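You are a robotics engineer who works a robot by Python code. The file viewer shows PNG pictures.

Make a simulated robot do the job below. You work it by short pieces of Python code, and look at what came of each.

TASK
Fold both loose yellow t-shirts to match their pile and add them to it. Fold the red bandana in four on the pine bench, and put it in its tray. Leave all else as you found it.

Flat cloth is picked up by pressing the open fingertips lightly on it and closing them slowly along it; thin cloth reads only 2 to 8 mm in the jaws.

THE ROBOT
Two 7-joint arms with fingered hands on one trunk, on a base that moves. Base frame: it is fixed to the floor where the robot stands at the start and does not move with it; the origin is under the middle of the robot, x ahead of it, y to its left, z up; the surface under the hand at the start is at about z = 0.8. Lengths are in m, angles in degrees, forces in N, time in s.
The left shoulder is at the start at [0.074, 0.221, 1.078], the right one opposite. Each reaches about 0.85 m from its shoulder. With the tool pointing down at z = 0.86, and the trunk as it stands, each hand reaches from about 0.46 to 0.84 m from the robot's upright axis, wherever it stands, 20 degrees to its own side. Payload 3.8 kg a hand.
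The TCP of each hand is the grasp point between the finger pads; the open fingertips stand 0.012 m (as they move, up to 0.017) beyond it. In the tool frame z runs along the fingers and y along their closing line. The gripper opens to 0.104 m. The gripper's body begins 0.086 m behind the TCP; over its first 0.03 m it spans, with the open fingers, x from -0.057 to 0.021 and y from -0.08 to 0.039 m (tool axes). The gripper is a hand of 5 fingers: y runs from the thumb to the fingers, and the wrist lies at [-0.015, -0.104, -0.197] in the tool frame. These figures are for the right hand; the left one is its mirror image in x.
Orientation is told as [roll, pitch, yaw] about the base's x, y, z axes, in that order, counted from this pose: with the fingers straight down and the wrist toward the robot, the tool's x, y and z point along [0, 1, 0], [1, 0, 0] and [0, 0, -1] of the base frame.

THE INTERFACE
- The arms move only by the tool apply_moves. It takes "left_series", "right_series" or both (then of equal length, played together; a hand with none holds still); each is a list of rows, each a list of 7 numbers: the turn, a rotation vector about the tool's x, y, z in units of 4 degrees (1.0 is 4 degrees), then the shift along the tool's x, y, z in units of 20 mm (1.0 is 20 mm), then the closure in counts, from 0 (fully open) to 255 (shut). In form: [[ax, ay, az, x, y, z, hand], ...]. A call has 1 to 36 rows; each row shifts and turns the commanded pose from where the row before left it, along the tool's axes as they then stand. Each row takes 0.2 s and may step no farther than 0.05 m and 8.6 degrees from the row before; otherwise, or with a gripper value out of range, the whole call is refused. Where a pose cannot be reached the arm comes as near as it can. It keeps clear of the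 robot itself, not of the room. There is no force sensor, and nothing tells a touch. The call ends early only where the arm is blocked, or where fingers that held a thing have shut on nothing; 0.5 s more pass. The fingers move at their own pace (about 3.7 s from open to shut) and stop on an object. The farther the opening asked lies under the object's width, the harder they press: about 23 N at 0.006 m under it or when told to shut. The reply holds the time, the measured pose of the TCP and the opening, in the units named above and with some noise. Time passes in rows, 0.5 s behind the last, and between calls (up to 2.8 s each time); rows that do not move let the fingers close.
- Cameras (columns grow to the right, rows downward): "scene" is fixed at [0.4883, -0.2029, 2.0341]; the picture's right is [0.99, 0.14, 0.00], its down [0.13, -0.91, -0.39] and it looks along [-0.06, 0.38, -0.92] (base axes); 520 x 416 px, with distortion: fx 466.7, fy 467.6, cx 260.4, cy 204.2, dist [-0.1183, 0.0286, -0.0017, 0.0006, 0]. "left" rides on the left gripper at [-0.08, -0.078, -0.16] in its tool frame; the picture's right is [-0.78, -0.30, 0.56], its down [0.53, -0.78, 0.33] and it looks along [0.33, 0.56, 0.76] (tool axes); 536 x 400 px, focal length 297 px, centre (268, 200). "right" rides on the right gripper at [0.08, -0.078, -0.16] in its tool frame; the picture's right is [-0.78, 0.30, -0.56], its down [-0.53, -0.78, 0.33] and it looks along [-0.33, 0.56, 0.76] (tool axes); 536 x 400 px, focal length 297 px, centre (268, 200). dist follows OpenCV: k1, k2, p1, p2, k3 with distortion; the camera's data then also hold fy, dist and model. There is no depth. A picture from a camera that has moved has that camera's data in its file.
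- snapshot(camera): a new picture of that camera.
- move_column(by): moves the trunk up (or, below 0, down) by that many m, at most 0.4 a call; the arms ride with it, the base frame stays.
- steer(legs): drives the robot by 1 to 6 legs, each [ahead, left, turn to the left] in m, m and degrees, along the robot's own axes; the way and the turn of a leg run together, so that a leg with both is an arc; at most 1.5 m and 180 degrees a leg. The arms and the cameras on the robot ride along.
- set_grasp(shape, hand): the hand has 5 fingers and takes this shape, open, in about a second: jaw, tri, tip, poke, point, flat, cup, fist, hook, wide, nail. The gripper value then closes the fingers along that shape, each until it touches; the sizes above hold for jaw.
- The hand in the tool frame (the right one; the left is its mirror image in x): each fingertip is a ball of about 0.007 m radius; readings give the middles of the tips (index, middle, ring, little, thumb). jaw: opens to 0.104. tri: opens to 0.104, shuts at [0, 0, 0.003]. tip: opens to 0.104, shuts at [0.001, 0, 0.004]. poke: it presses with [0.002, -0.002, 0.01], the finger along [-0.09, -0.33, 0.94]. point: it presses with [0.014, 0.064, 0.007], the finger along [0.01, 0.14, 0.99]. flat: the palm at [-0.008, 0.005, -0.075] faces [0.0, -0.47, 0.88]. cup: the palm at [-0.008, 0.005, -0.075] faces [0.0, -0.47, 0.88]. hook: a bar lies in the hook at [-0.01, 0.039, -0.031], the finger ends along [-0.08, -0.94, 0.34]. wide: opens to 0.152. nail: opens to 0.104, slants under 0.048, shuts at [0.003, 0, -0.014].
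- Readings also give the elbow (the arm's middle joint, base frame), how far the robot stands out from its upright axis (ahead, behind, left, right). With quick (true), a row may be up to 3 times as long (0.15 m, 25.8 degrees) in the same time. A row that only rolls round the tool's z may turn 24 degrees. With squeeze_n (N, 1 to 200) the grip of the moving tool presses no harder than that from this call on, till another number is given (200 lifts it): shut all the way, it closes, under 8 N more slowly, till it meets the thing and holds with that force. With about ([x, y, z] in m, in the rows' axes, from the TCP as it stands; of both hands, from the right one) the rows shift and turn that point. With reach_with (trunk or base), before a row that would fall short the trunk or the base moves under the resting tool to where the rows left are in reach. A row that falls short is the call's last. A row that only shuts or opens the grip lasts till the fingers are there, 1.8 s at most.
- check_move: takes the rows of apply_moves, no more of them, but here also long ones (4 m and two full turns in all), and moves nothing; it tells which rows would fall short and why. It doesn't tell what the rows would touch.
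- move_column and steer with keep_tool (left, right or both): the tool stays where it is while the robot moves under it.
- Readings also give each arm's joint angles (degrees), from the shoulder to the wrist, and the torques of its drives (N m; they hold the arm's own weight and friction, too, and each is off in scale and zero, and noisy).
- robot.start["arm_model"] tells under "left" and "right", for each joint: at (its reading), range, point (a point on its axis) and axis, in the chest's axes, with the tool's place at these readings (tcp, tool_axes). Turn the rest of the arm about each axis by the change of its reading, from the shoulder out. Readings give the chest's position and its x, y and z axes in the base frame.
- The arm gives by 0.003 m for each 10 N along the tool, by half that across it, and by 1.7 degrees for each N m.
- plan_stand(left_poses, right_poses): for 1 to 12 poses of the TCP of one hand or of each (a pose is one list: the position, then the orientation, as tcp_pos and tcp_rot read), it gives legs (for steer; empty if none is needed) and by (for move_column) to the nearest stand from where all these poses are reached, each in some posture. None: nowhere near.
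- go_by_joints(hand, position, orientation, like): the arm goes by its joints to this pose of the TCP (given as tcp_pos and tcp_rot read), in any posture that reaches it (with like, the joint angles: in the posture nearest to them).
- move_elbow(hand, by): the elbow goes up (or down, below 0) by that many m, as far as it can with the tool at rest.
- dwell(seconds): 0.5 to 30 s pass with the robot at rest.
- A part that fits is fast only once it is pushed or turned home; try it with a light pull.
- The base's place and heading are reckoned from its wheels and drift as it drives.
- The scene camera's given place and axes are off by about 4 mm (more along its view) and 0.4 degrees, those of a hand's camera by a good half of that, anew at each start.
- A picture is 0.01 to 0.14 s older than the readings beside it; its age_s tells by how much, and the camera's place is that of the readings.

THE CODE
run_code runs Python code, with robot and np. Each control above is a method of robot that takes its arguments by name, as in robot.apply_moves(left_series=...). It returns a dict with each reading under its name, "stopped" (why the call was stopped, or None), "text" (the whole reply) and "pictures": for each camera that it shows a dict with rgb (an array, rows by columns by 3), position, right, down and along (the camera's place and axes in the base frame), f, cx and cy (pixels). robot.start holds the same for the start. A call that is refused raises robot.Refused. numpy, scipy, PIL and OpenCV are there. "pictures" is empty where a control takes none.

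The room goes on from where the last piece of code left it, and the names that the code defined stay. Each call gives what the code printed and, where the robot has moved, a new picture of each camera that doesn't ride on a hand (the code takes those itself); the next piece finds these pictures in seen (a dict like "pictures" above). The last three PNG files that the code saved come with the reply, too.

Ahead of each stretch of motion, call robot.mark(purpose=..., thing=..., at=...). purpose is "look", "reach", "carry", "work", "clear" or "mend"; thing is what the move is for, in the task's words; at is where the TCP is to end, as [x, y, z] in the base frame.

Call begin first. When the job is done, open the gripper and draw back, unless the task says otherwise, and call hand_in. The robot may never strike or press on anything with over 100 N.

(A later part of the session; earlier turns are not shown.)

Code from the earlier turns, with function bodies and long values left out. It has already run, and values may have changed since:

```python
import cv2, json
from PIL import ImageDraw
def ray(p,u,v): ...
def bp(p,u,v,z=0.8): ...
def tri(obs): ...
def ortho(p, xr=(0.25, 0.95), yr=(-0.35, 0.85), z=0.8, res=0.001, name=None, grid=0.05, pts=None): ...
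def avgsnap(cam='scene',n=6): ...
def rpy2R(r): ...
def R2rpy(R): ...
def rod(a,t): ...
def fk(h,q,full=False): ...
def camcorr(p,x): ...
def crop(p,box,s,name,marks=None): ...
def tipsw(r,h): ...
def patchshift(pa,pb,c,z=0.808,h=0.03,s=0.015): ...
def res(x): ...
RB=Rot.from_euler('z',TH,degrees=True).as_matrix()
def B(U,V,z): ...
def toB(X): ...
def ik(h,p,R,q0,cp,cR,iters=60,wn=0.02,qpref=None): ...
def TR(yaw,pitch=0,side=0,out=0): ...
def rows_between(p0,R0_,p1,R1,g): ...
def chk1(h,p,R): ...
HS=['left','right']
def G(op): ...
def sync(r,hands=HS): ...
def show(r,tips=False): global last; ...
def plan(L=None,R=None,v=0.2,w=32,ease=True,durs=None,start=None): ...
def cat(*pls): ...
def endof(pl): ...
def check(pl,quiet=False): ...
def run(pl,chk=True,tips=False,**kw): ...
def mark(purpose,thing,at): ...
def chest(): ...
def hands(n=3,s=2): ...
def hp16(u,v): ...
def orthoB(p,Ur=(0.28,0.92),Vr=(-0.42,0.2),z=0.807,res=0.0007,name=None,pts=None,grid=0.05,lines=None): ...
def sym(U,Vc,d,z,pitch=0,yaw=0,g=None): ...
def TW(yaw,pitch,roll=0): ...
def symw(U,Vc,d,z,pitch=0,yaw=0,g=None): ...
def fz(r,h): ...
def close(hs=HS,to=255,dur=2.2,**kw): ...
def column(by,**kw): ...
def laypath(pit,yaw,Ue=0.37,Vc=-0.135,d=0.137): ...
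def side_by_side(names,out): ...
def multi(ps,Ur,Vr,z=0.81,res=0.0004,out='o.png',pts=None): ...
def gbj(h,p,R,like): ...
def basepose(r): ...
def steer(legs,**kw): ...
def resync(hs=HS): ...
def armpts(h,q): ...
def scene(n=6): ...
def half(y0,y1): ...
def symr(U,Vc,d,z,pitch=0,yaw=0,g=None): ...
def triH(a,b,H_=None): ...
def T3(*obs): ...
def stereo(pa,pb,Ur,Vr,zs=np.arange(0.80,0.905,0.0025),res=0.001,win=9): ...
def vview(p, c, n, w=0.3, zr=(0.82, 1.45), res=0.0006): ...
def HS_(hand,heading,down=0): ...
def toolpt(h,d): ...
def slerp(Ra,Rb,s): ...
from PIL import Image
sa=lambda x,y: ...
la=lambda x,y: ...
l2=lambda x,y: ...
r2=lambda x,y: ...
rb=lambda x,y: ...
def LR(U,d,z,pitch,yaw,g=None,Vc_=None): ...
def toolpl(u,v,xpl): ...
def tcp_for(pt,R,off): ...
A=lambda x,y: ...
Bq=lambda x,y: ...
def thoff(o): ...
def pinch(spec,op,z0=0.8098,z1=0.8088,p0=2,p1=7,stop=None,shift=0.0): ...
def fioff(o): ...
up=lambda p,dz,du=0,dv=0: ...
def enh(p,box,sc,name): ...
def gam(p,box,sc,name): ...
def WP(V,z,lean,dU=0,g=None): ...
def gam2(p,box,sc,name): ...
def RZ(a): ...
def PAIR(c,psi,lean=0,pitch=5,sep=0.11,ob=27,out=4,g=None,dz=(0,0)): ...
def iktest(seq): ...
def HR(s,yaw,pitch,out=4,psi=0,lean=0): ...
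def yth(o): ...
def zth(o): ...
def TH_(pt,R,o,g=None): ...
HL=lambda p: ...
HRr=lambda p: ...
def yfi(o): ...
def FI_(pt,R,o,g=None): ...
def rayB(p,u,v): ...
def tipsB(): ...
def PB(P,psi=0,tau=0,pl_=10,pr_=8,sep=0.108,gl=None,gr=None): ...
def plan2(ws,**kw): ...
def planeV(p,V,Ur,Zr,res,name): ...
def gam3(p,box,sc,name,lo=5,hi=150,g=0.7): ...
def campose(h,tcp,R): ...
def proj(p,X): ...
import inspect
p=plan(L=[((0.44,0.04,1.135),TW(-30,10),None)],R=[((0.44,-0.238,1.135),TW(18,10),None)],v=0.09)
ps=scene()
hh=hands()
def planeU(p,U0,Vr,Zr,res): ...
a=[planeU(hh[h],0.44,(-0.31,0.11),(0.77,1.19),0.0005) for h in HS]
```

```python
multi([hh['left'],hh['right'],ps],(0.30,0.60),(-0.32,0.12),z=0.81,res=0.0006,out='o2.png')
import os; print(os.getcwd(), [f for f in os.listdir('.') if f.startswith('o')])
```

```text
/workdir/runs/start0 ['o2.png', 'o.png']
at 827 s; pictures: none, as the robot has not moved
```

View /workdir/runs/start0/o2.png

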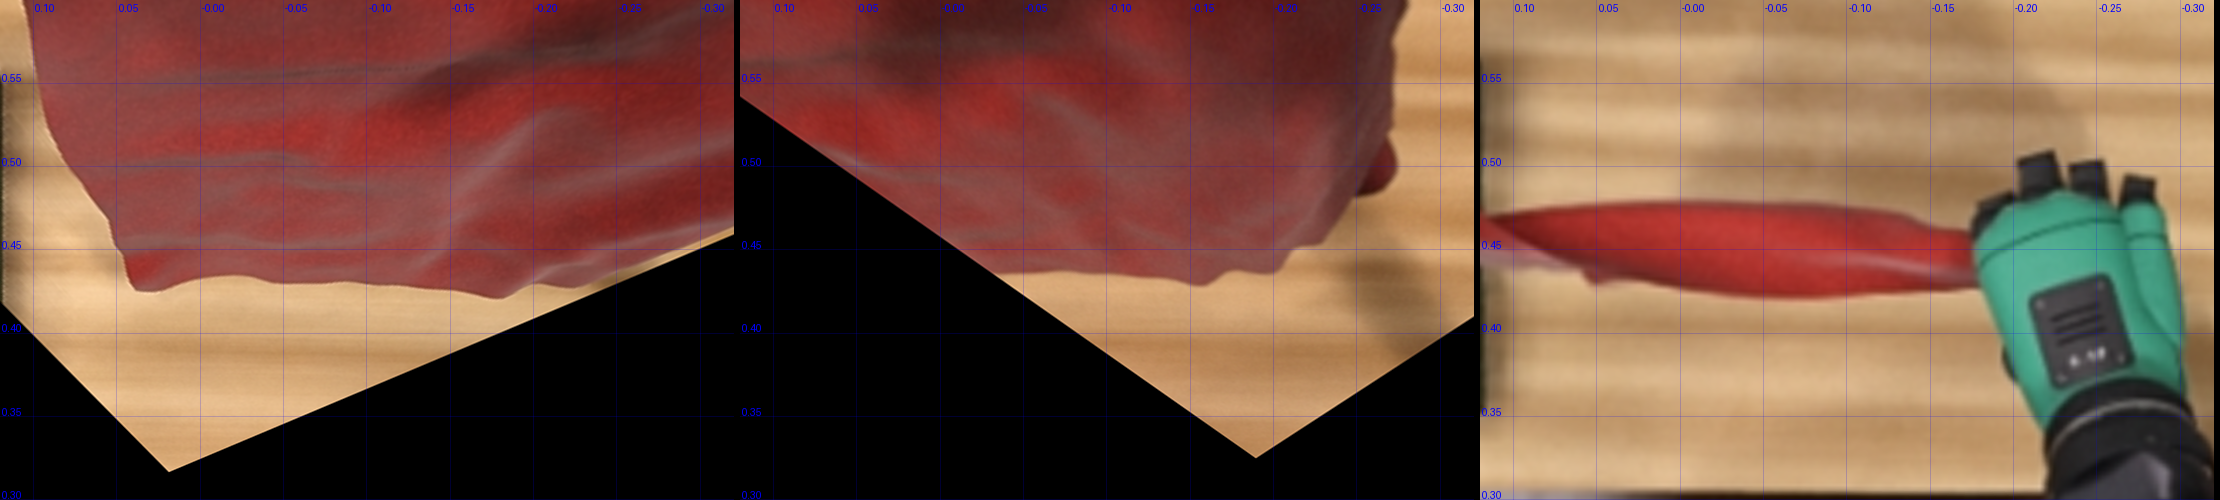

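```python
mark('work','red bandana',(0.655,0.043,0.935))
VL,VR=0.043,-0.243
path=[(0.447,1.113),(0.492,1.084),(0.557,1.034),(0.617,0.979),(0.655,0.935)]
yl=[-22,-18,-18,-18,-18]; yr=[10,6,5,5,5]
L=[((u,VL,z),TW(a,8),None) for (u,z),a in zip(path,yl)]
R=[((u,VR,z-0.021),TW(a,8),None) for (u,z),a in zip(path,yr)]
p=plan(L=L,R=R,v=0.09,durs=[0.9,0.7,None,None,None])
r=run(p,tips=True)
ps=scene(); hh=hands()
multi([ps],(0.30,0.75),(-0.35,0.15),z=0.806,res=0.0005,out='o3.png')
```

```text
t 831.5 stopped None chest [-0.0056, 0.0666, 1.0866] base [-0.0384, 0.0624, 10.9]
  left B [0.656  0.0416 0.9359] err mm [ 1.  -1.4  0.9] deg [-0.   0.2  0.8] gap 0.0 q [95.9, 17.2, -73.2, 75.3, 51.6, -66.7, 40.0] tq [16.53, 0.88, 7.16, 1.51, -0.72, 0.47, 0.16]
     tips [[-0.0085, 0.0028, 0.0015], [0.0117, 0.007, 0.0031], [0.0284, 0.0009, 0.0012], [0.0433, 0.0031, -0.0118], [-0.0001, 0.0069, -0.0019]]
  right B [ 0.6551 -0.2432  0.9137] err mm [ 0.1 -0.2 -0.3] deg [ 0.1 -0.1  0.2] gap 0.0064 q [84.7, 56.6, -62.1, 86.2, 61.8, -59.9, 24.1] tq [14.01, 2.95, 6.05, 2.62, -0.7, 0.82, 0.0]
     tips [[0.0053, 0.0094, 0.004], [-0.0105, 0.0077, 0.0032], [-0.0282, 0.0032, 0.0013], [-0.043, 0.007, -0.0126], [0.0, -0.005, 0.001]]
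at 832 s; pictures: scene, hands.png, o3.png
```

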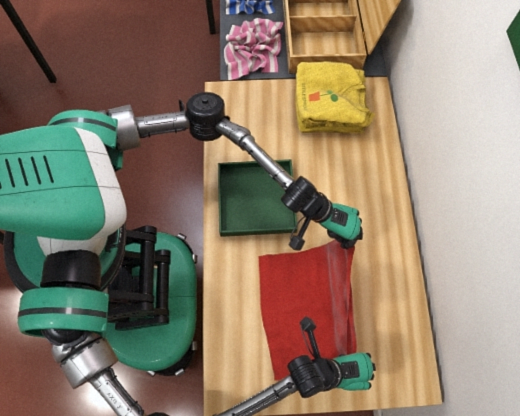

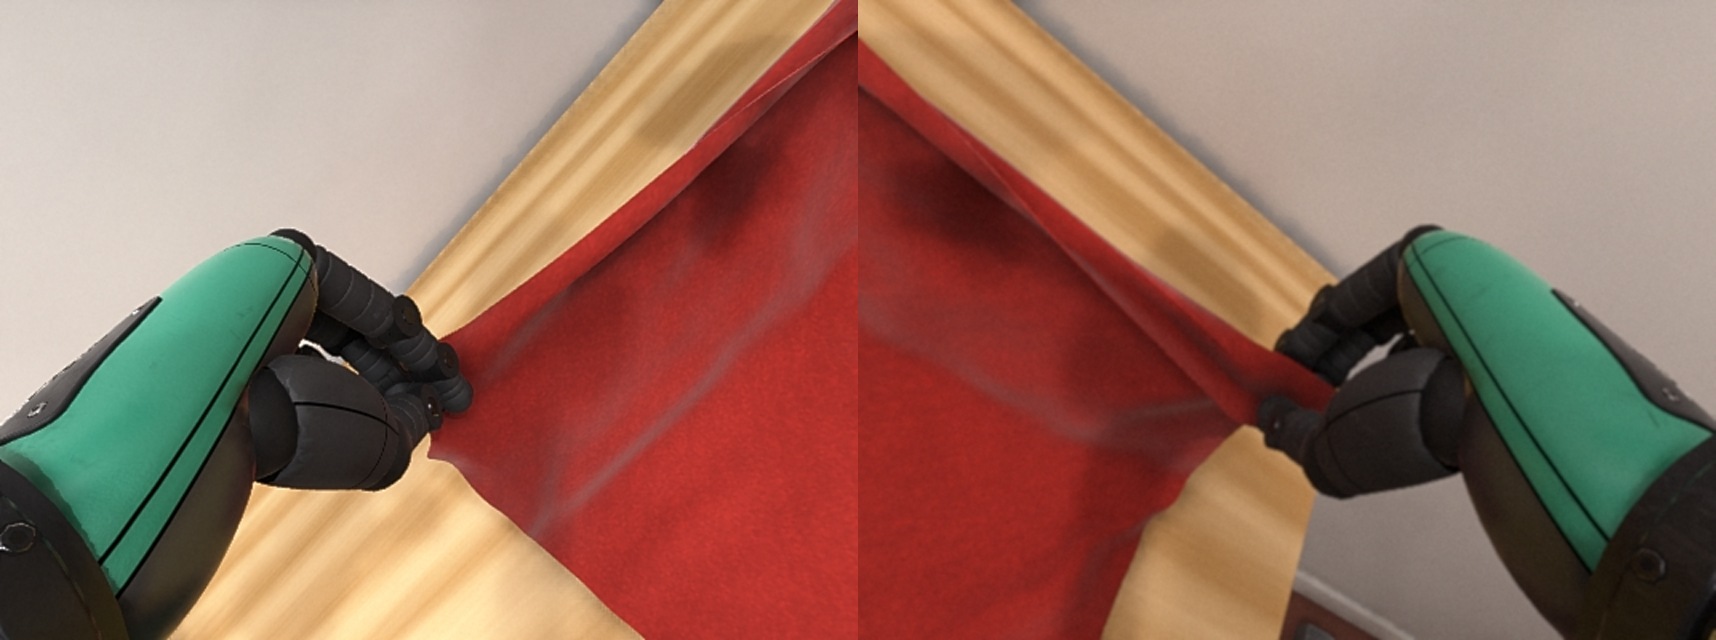

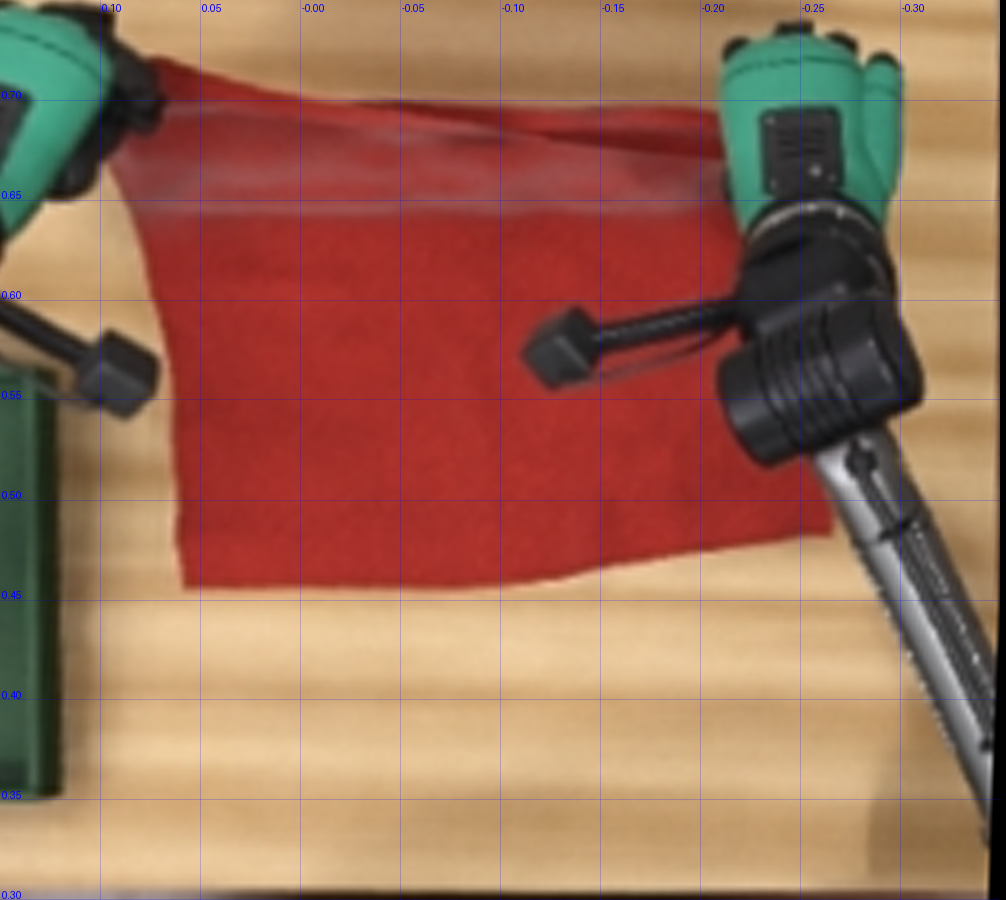

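```python
multi([hh['left'],hh['right']],(0.42,0.75),(-0.32,0.12),z=0.806,res=0.0005,out='o4.png')
gam3(hh['right'],(0,100,330,400),4,'r.png',lo=10,hi=200,g=0.9)
gam3(ps,(245,225,385,400),6,'s.png',lo=10,hi=200,g=0.9)
```

```text
at 832 s; pictures: o4.png, r.png, s.png
```

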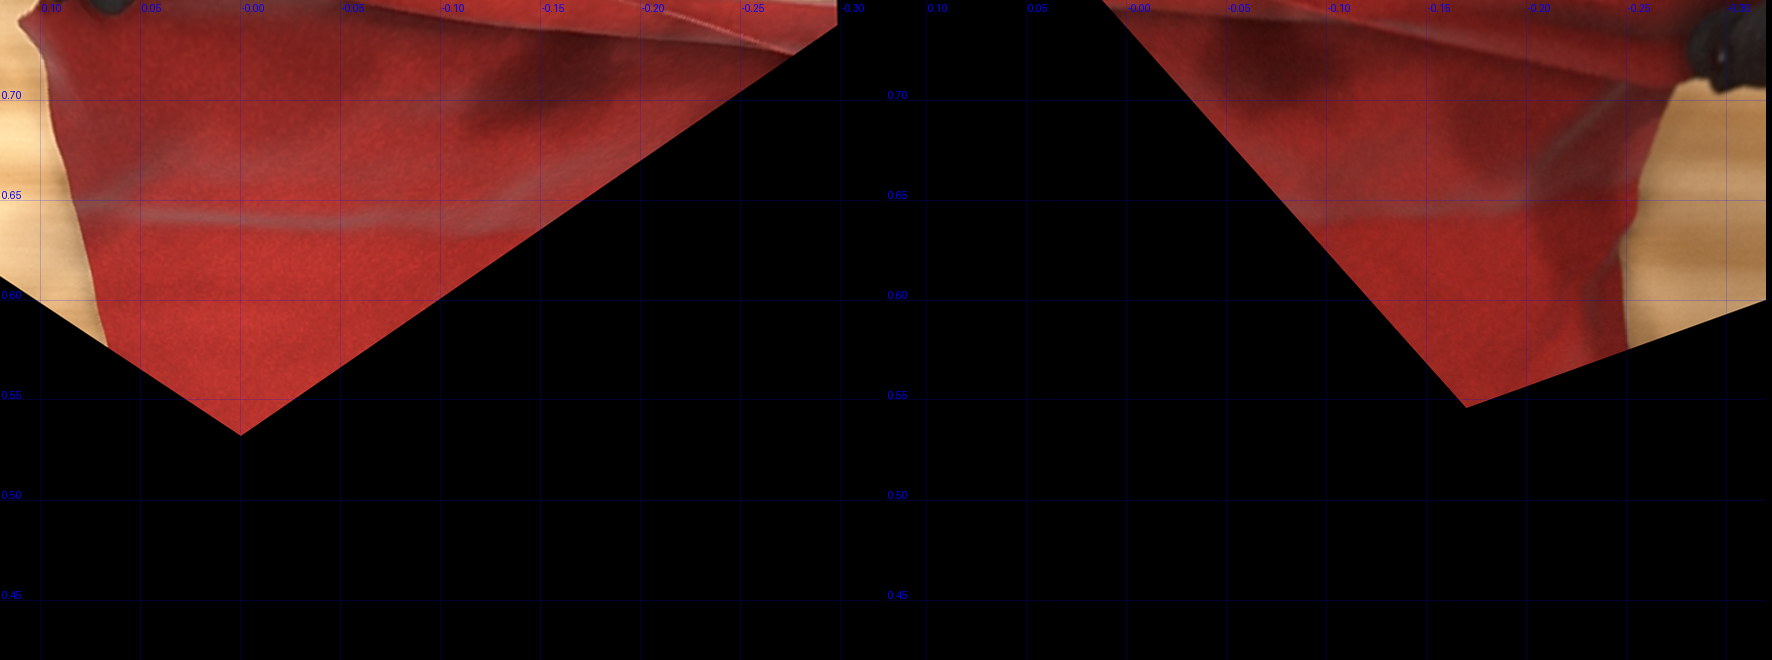

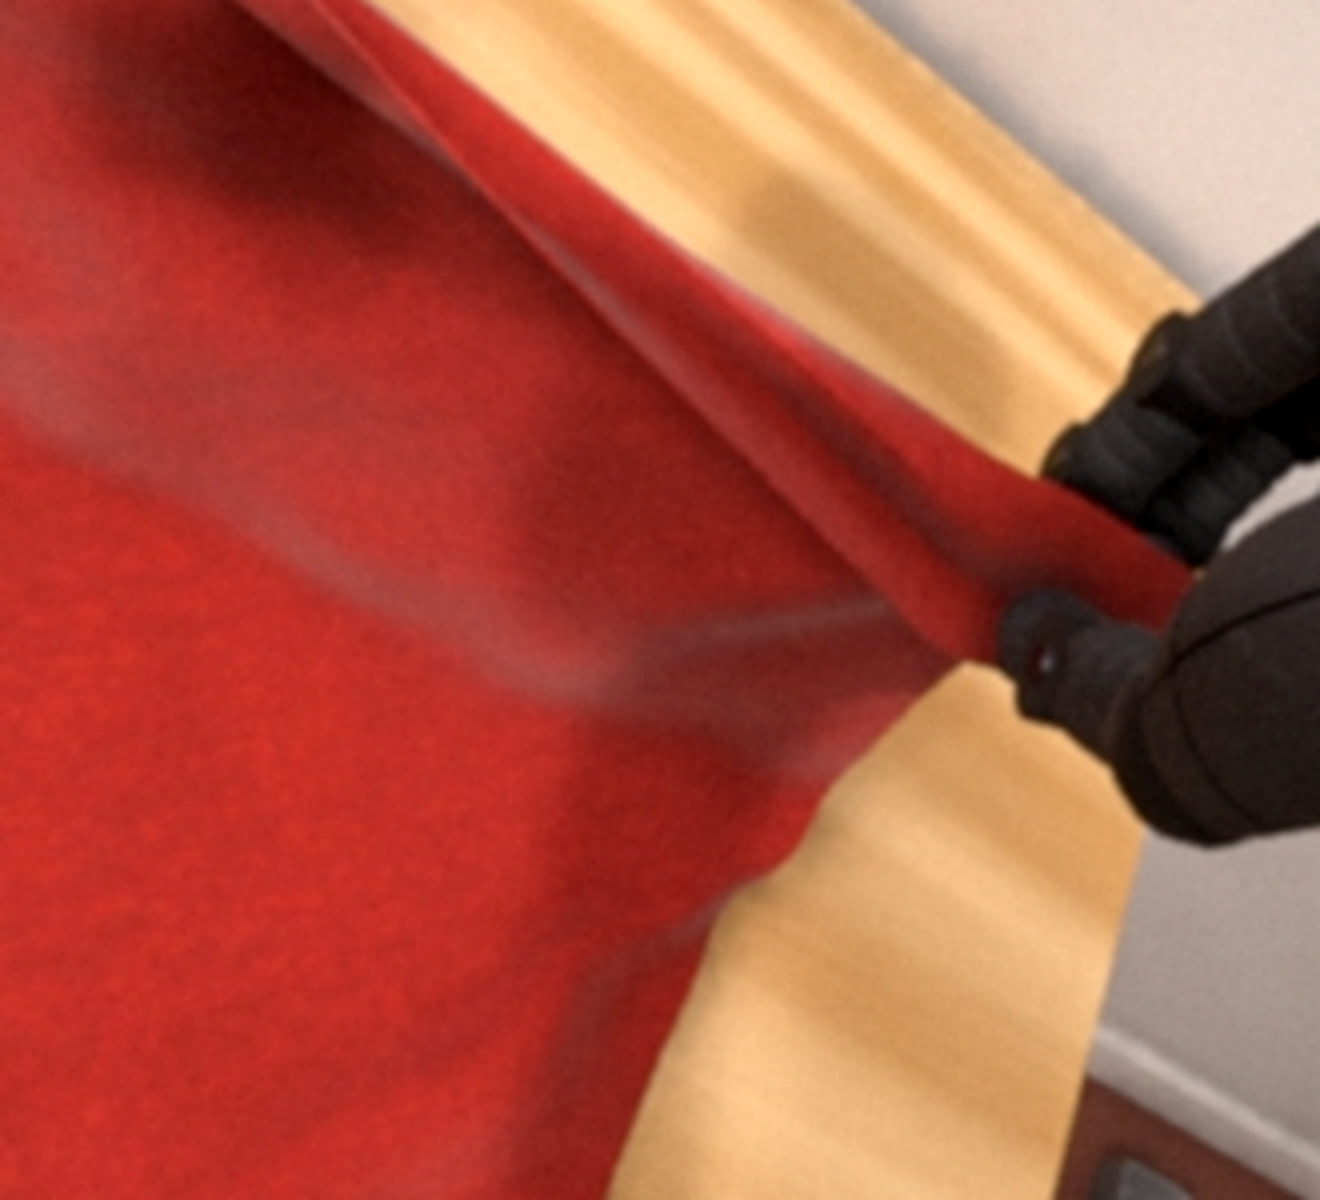

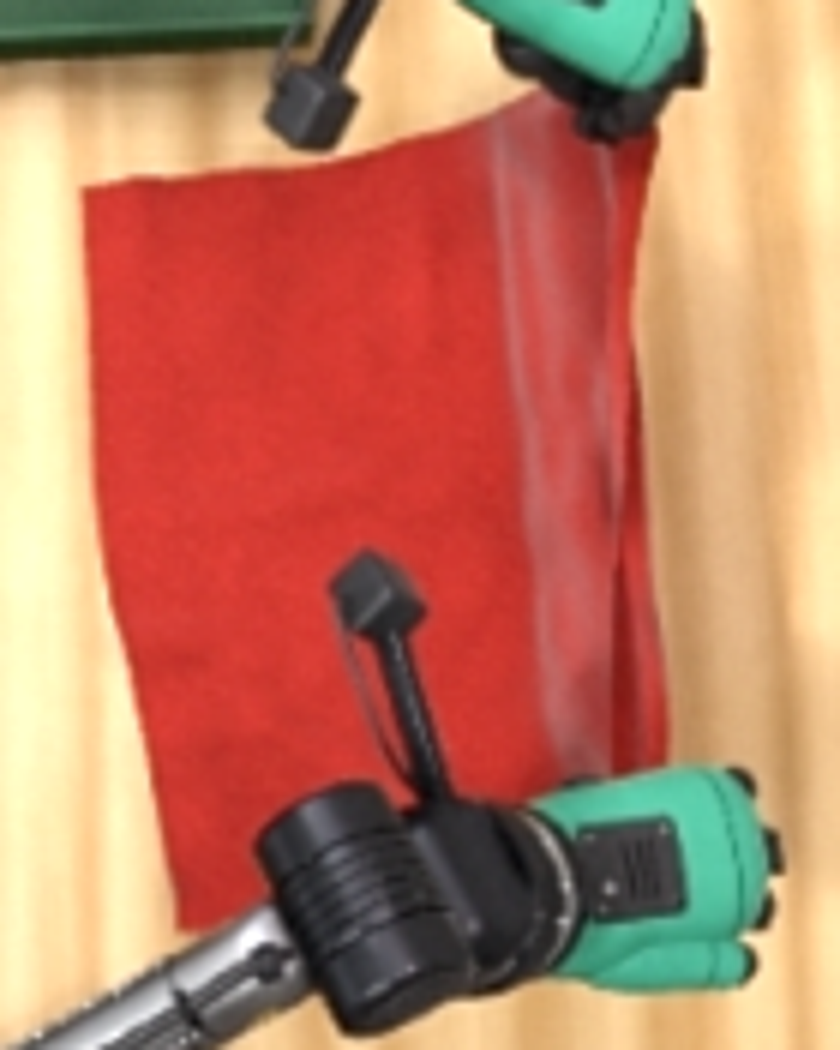

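```python
mark('work','red bandana',(0.463,0.04,0.836))
Lp=[(0.605,0.042,0.942),(0.54,0.041,0.915),(0.492,0.040,0.872),(0.463,0.040,0.836)]
Rp=[(0.627,-0.242,0.915),(0.578,-0.242,0.896),(0.539,-0.241,0.864),(0.515,-0.241,0.836)]
L=[(q,TW(a,pt),None) for q,a,pt in zip(Lp,[-17,-16,-15,-15],[8,7,6,5])]
R=[(q,TW(a,pt),None) for q,a,pt in zip(Rp,[5,6,7,8],[8,7,6,5])]
p=plan(L=L,R=R,v=0.085)
r=run(p,tips=True)
ps=scene(); hh=hands()
multi([ps,hh['left'],hh['right']],(0.38,0.70),(-0.32,0.12),z=0.808,res=0.0007,out='o5.png')
```

```text
t 835.4 stopped None chest [-0.0052, 0.0667, 1.0857] base [-0.0384, 0.0624, 10.9]
  left B [0.4638 0.0407 0.8363] err mm [0.8 0.7 0.3] deg [0.2 0.1 0.5] gap 0.0 q [84.1, 30.6, -81.5, 118.6, 35.7, -82.1, 70.9] tq [13.13, 0.04, 7.5, 1.91, -0.63, 0.11, 0.12]
     tips [[-0.0094, 0.0011, 0.0021], [0.0117, 0.007, 0.0031], [0.0284, 0.0009, 0.0012], [0.0433, 0.0031, -0.0118], [-0.0001, 0.0069, -0.0019]]
  right B [ 0.5154 -0.2411  0.8354] err mm [ 0.4 -0.1 -0.6] deg [-0.3  0.1  0.3] gap 0.0064 q [69.4, 81.1, -63.7, 117.5, 58.4, -49.9, 37.3] tq [9.38, 4.78, 6.05, 2.03, -0.45, 0.68, -0.02]
     tips [[0.0053, 0.0094, 0.004], [-0.0105, 0.0077, 0.0032], [-0.0282, 0.0032, 0.0013], [-0.043, 0.007, -0.0126], [0.0, -0.005, 0.001]]
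at 836 s; pictures: scene, hands.png, o5.png
```

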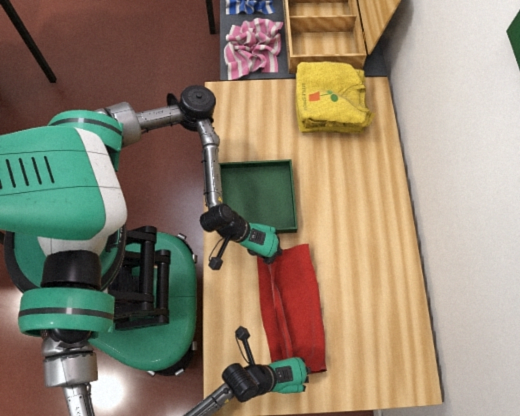

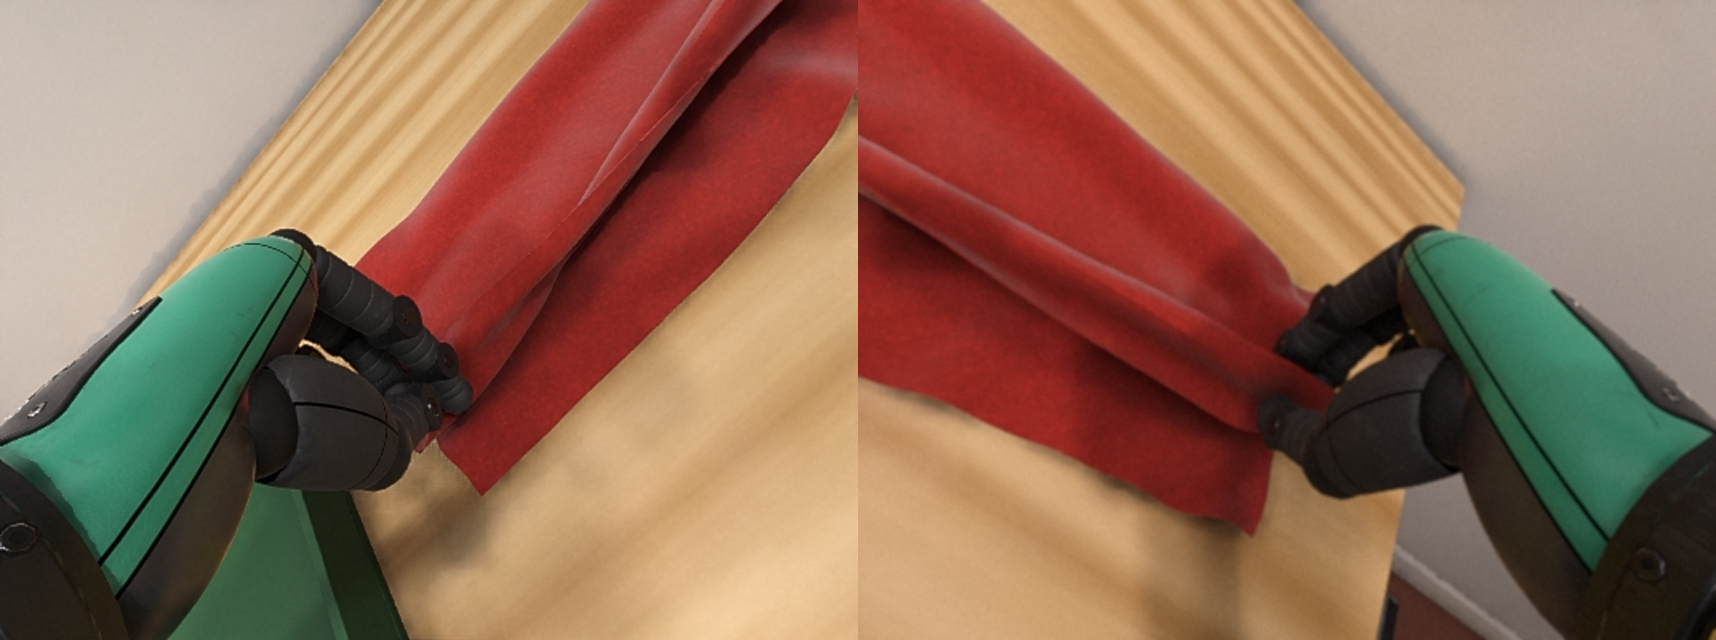

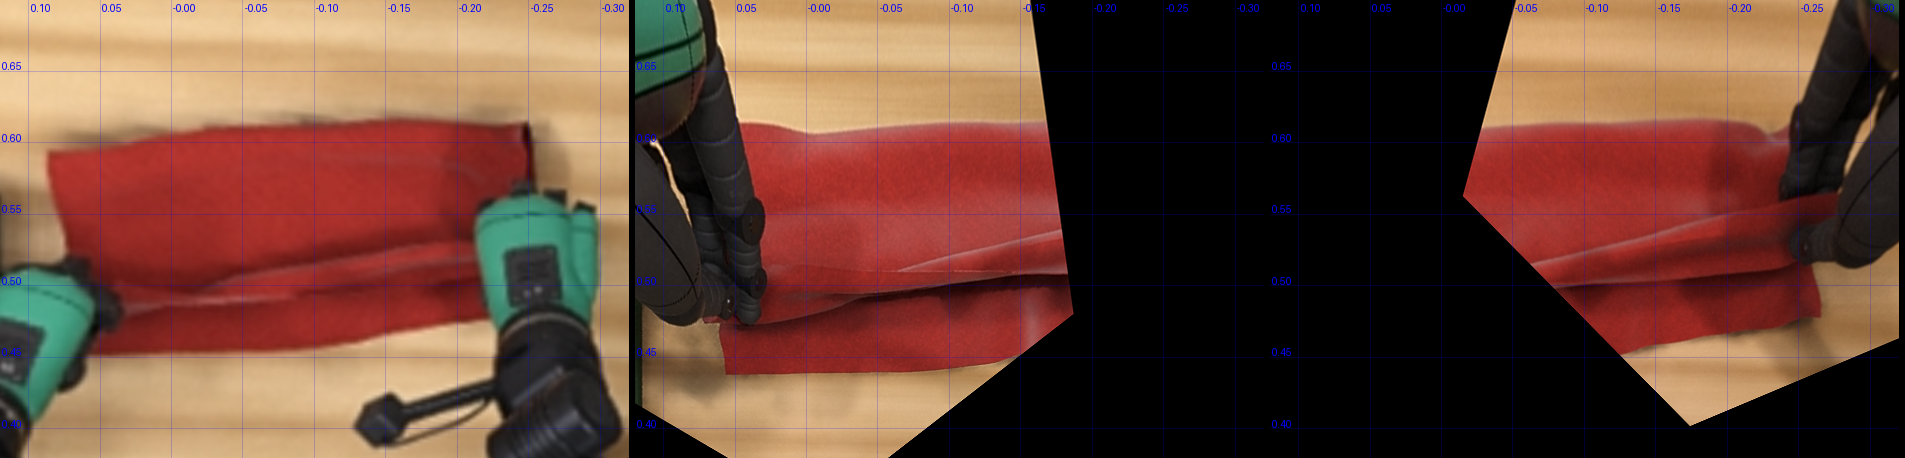

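```python
gam3(hh['left'],(220,0,536,330),4,'l.png',lo=10,hi=200,g=0.9)
gam3(hh['right'],(0,0,330,350),4,'r.png',lo=10,hi=200,g=0.9)
gam3(ps,(245,225,345,400),7,'s.png',lo=10,hi=200,g=0.9)
tipsB()
for h in HS: print(h,np.round(toB(hh[h]['position']),3))
```

```text
left [[0.4625, 0.0313, 0.8343], [0.4739, 0.0501, 0.8338], [0.4723, 0.0678, 0.8352], [0.4773, 0.0819, 0.8484], [0.4702, 0.0388, 0.8388]]
right [[0.5243, -0.2345, 0.8323], [0.5247, -0.2504, 0.8329], [0.5224, -0.2685, 0.8344], [0.5269, -0.2829, 0.8485], [0.5105, -0.2417, 0.8339]]
left [ 0.355 -0.012  0.989]
right [ 0.413 -0.174  0.988]
at 836 s; pictures: l.png, r.png, s.png
```

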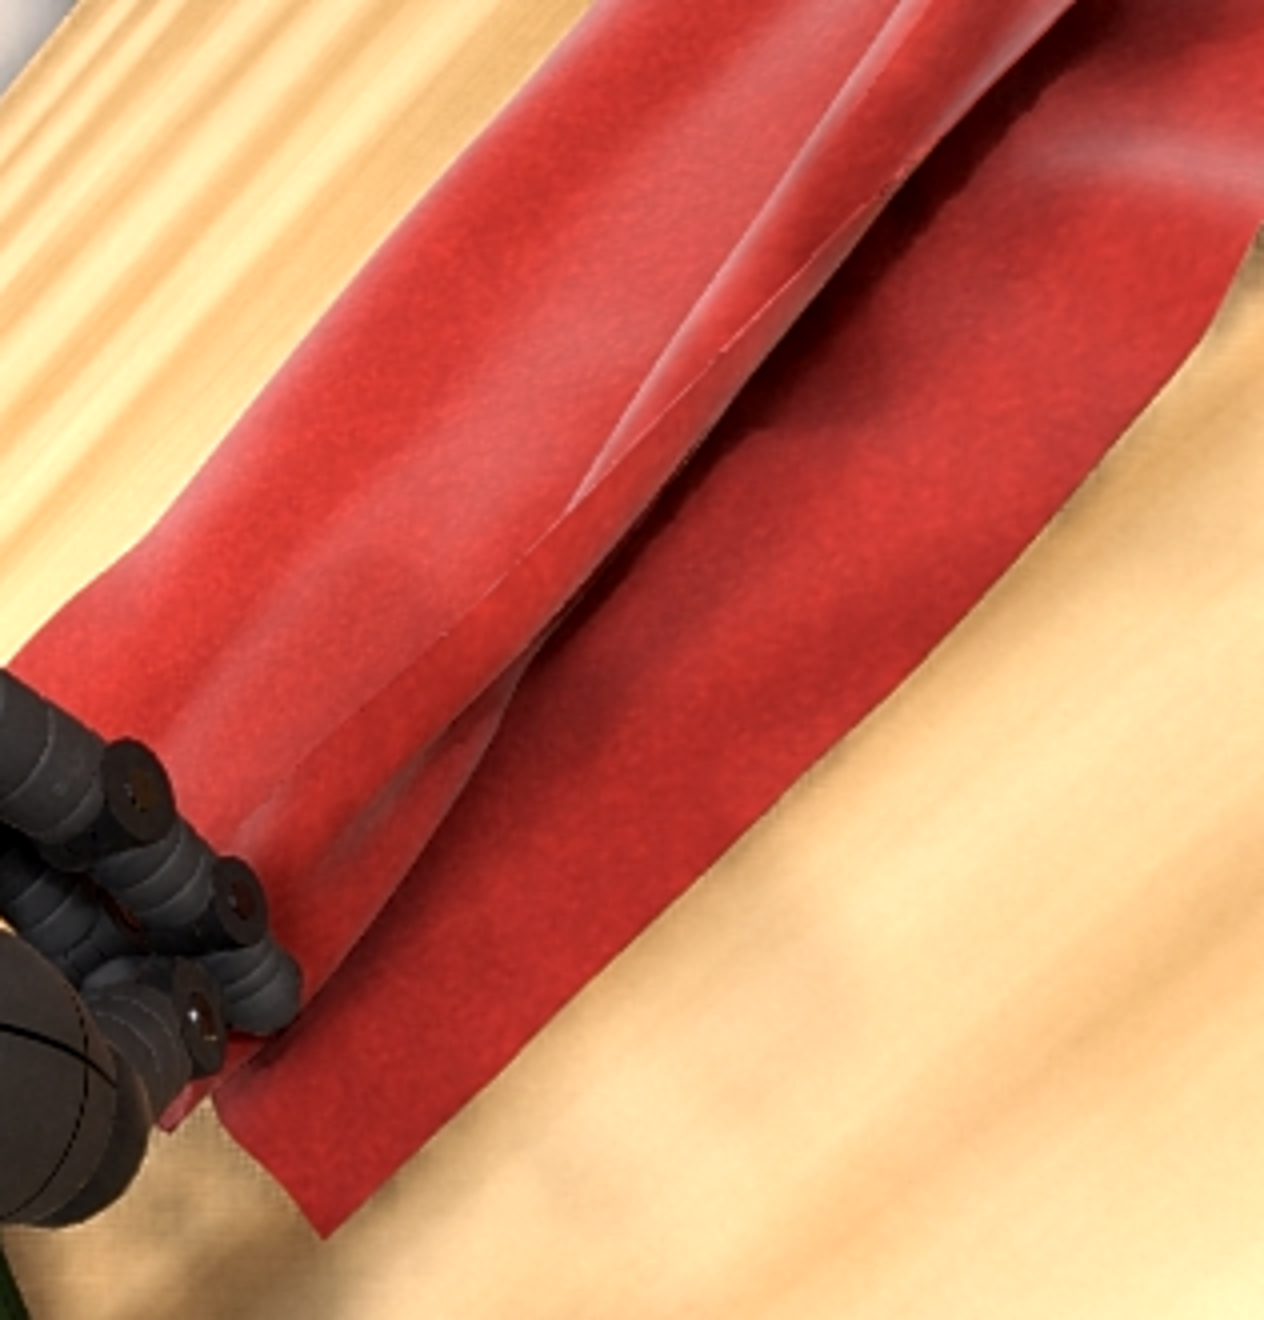

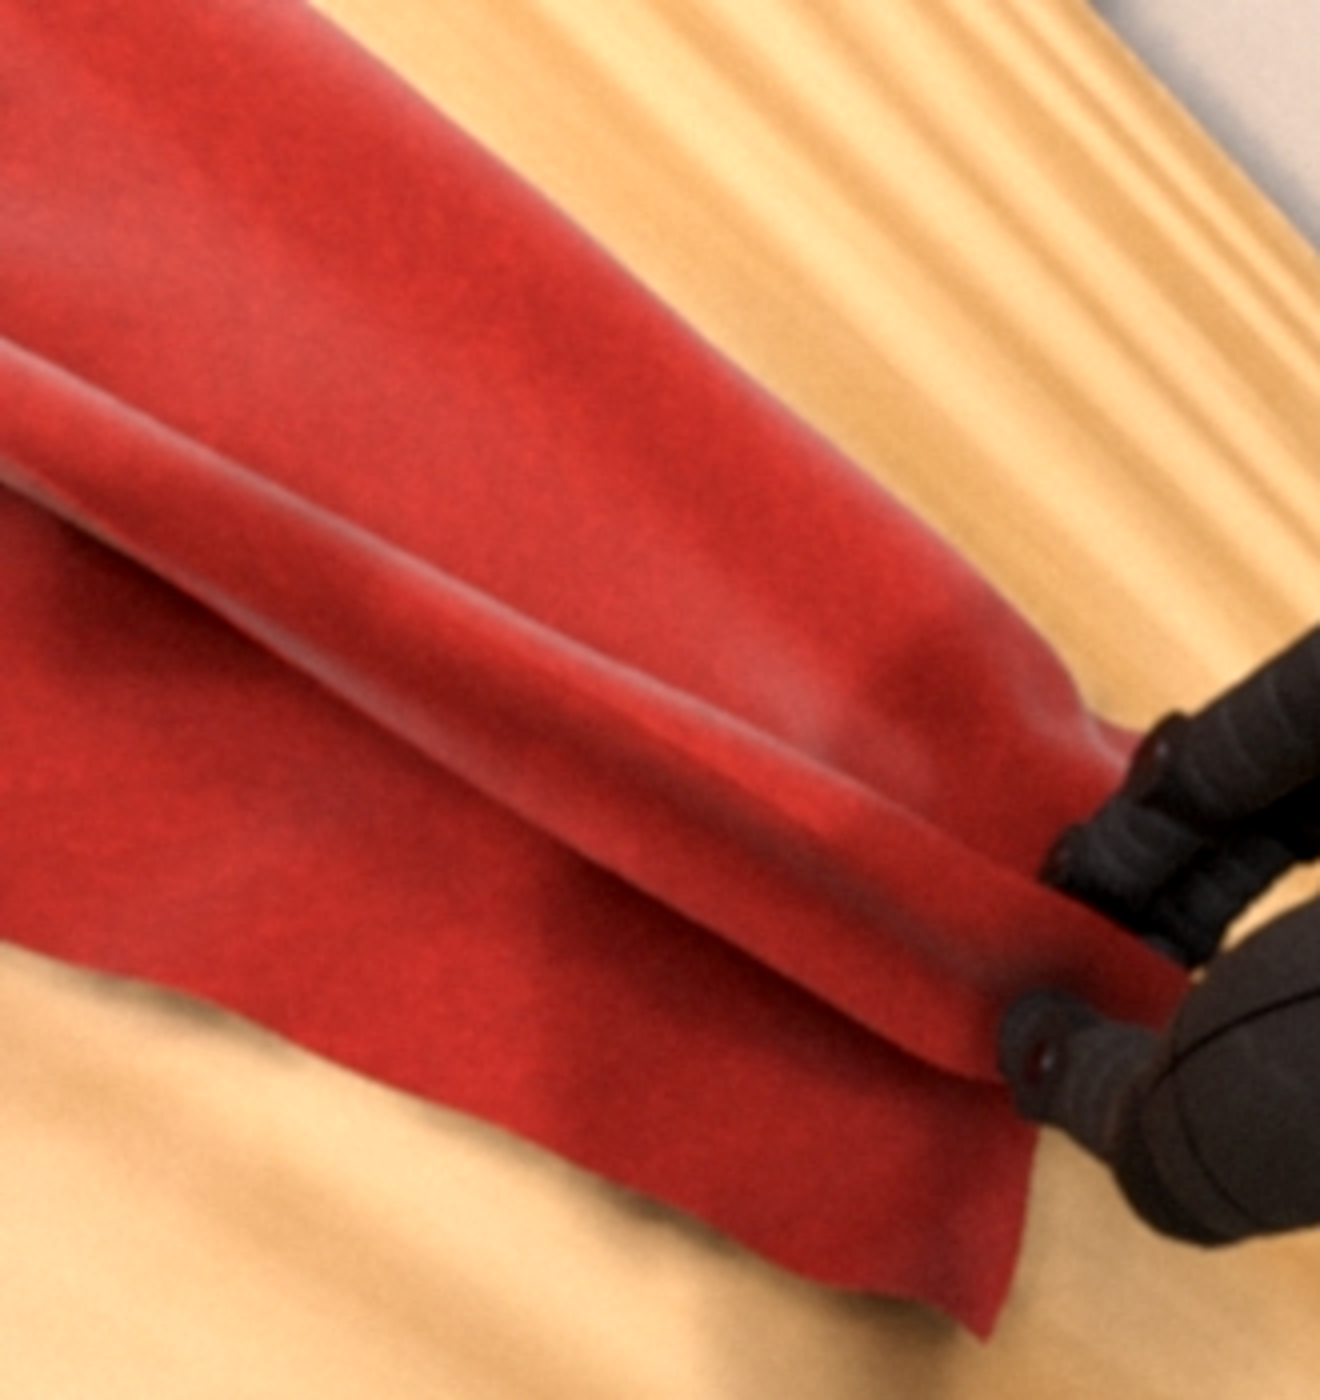

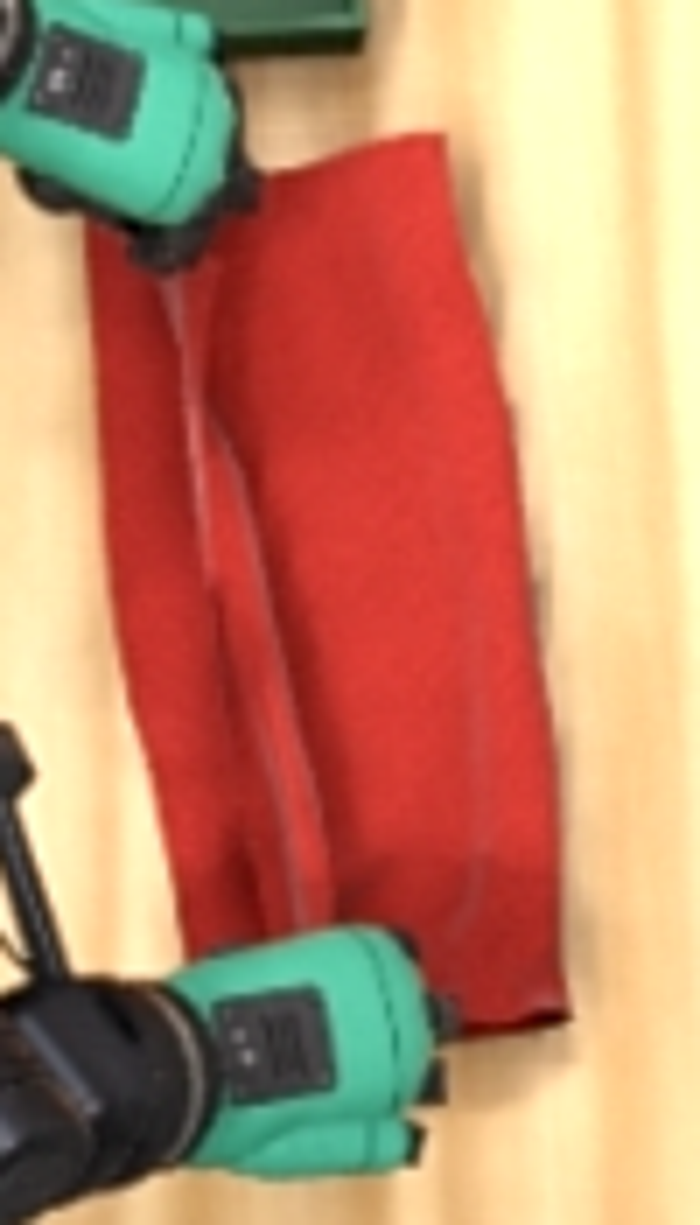

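```python
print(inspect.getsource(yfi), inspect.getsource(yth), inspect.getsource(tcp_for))
mark('work','red bandana',(0.469,0.039,0.82))
RL=TW(-12,6); RR=TW(8,4)
p1=plan(L=[((0.469,0.039,0.820),RL,None)],R=[((0.529,-0.240,0.819),RR,None)],durs=[0.8])
r=run(p1,tips=True)
tipsB()
mark('clear','red bandana',(0.445,0.044,0.82))
fl=(0.476,0.0375,0.818); fr=(0.538,-0.2387,0.817)
RL2=TW(-12,3); RR2=TW(8,2)
os_=[0.014,0.028,0.042,0.05]
p2=plan(L=[FI_(fl,RL2,o) for o in os_],R=[FI_(fr,RR2,o) for o in os_],durs=[0.55,0.55,0.55,0.35],ease=False)
r=run(p2,tips=True)
tipsB()
ps=scene(); hh=hands()
multi([ps,hh['left'],hh['right']],(0.38,0.70),(-0.32,0.12),z=0.808,res=0.0007,out='o6.png')
```

```text
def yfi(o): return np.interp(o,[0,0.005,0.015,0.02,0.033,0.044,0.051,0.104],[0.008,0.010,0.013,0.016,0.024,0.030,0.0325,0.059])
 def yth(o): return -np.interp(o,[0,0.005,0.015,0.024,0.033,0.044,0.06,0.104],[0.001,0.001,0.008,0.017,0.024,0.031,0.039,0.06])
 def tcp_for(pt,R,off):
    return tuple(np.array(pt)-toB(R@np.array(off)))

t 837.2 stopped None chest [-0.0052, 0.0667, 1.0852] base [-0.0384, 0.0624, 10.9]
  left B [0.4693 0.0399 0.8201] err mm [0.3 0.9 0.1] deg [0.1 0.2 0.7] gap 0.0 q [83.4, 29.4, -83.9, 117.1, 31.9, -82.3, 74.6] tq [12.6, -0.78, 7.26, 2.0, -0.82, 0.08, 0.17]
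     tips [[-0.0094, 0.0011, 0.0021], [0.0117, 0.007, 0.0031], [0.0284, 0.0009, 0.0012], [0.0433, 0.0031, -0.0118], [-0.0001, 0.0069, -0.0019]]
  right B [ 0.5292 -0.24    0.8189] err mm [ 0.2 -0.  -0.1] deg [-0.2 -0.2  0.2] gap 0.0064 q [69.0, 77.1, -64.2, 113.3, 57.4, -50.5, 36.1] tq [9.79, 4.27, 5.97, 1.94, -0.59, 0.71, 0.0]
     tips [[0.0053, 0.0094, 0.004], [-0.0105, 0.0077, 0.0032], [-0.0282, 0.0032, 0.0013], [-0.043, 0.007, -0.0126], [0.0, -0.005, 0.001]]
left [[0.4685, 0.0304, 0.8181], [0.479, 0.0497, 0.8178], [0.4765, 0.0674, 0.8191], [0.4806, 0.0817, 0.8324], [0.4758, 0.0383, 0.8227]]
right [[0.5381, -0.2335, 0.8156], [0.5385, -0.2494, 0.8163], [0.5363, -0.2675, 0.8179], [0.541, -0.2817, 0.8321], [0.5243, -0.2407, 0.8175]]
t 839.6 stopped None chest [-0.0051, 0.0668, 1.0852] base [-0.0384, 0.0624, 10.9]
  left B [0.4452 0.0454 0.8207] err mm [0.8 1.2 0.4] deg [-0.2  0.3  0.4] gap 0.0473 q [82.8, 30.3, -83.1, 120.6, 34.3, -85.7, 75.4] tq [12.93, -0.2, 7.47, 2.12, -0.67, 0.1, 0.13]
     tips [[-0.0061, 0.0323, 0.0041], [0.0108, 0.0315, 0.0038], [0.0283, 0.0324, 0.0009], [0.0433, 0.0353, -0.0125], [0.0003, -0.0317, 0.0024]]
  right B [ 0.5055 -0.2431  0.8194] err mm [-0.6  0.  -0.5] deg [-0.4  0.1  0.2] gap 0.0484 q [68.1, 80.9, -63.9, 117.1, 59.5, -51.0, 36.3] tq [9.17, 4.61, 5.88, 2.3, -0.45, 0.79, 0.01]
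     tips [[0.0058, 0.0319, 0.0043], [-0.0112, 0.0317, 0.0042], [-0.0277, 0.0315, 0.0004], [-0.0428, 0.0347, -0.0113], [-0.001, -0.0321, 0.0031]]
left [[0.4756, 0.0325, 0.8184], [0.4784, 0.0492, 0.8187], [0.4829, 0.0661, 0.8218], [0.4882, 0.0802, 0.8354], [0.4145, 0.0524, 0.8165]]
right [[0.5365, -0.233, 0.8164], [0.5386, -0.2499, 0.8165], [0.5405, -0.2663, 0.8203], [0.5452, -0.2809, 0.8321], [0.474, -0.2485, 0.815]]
at 840 s; pictures: scene, hands.png, o6.png
```

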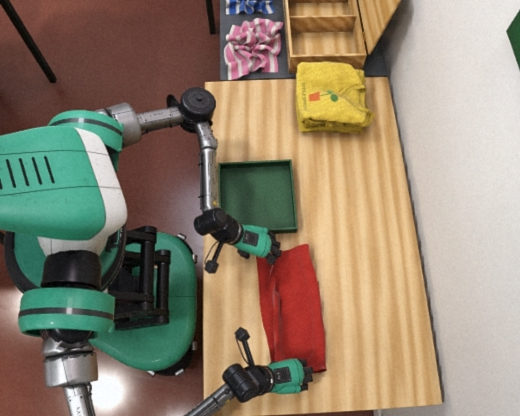

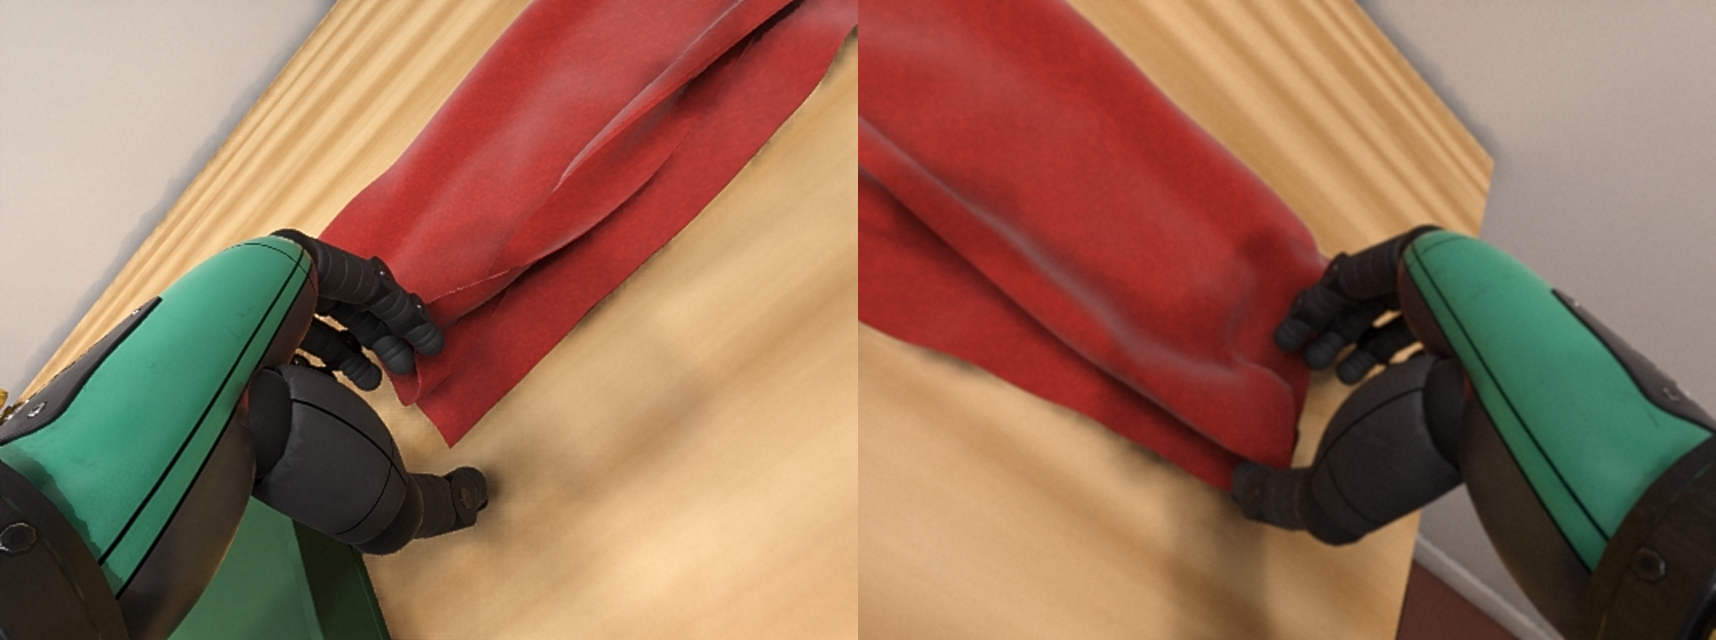

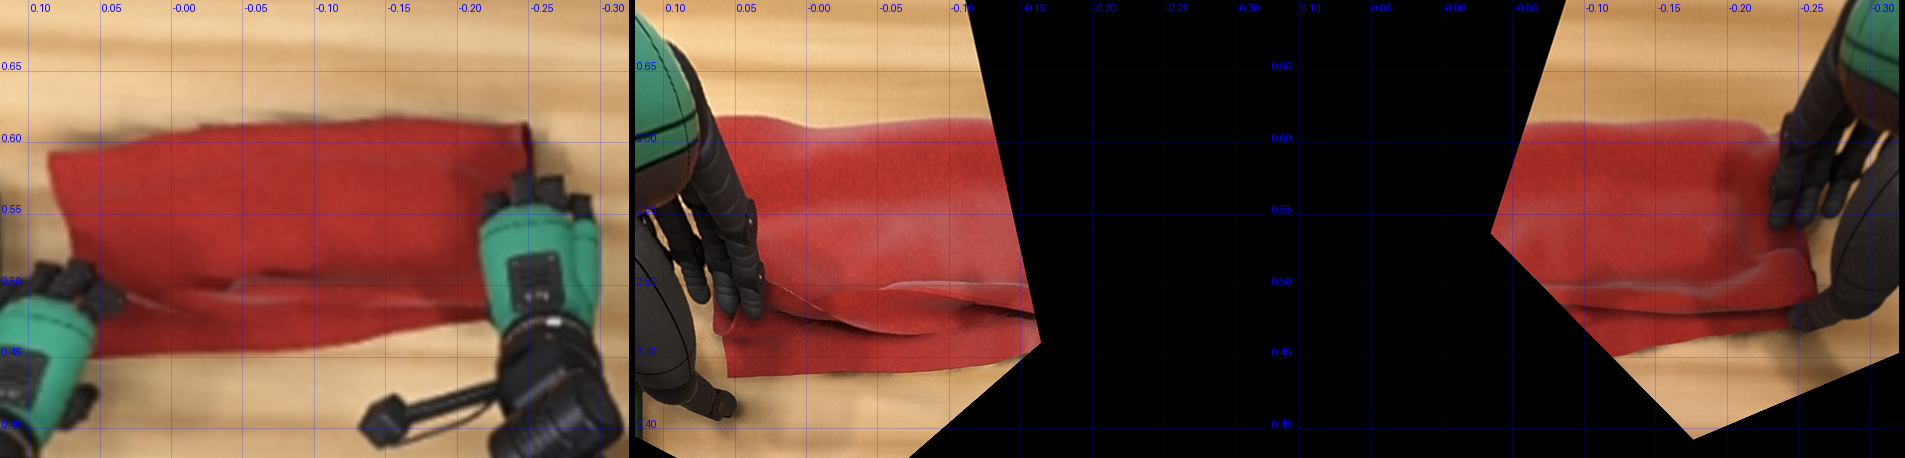

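```python
hh=hands(6)
gam3(hh['left'],(220,0,536,300),5,'l.png',lo=10,hi=180,g=0.9)
gam3(hh['right'],(0,20,330,330),5,'r.png',lo=10,hi=180,g=0.9)
gam3(ps,(245,225,345,400),7,'s.png',lo=10,hi=200,g=0.9)
for h in HS: print(h,np.round(toB(hh[h]['position']),3))
```

```text
left [ 0.343 -0.015  0.975]
right [ 0.412 -0.175  0.976]
at 840 s; pictures: l.png, r.png, s.png
```

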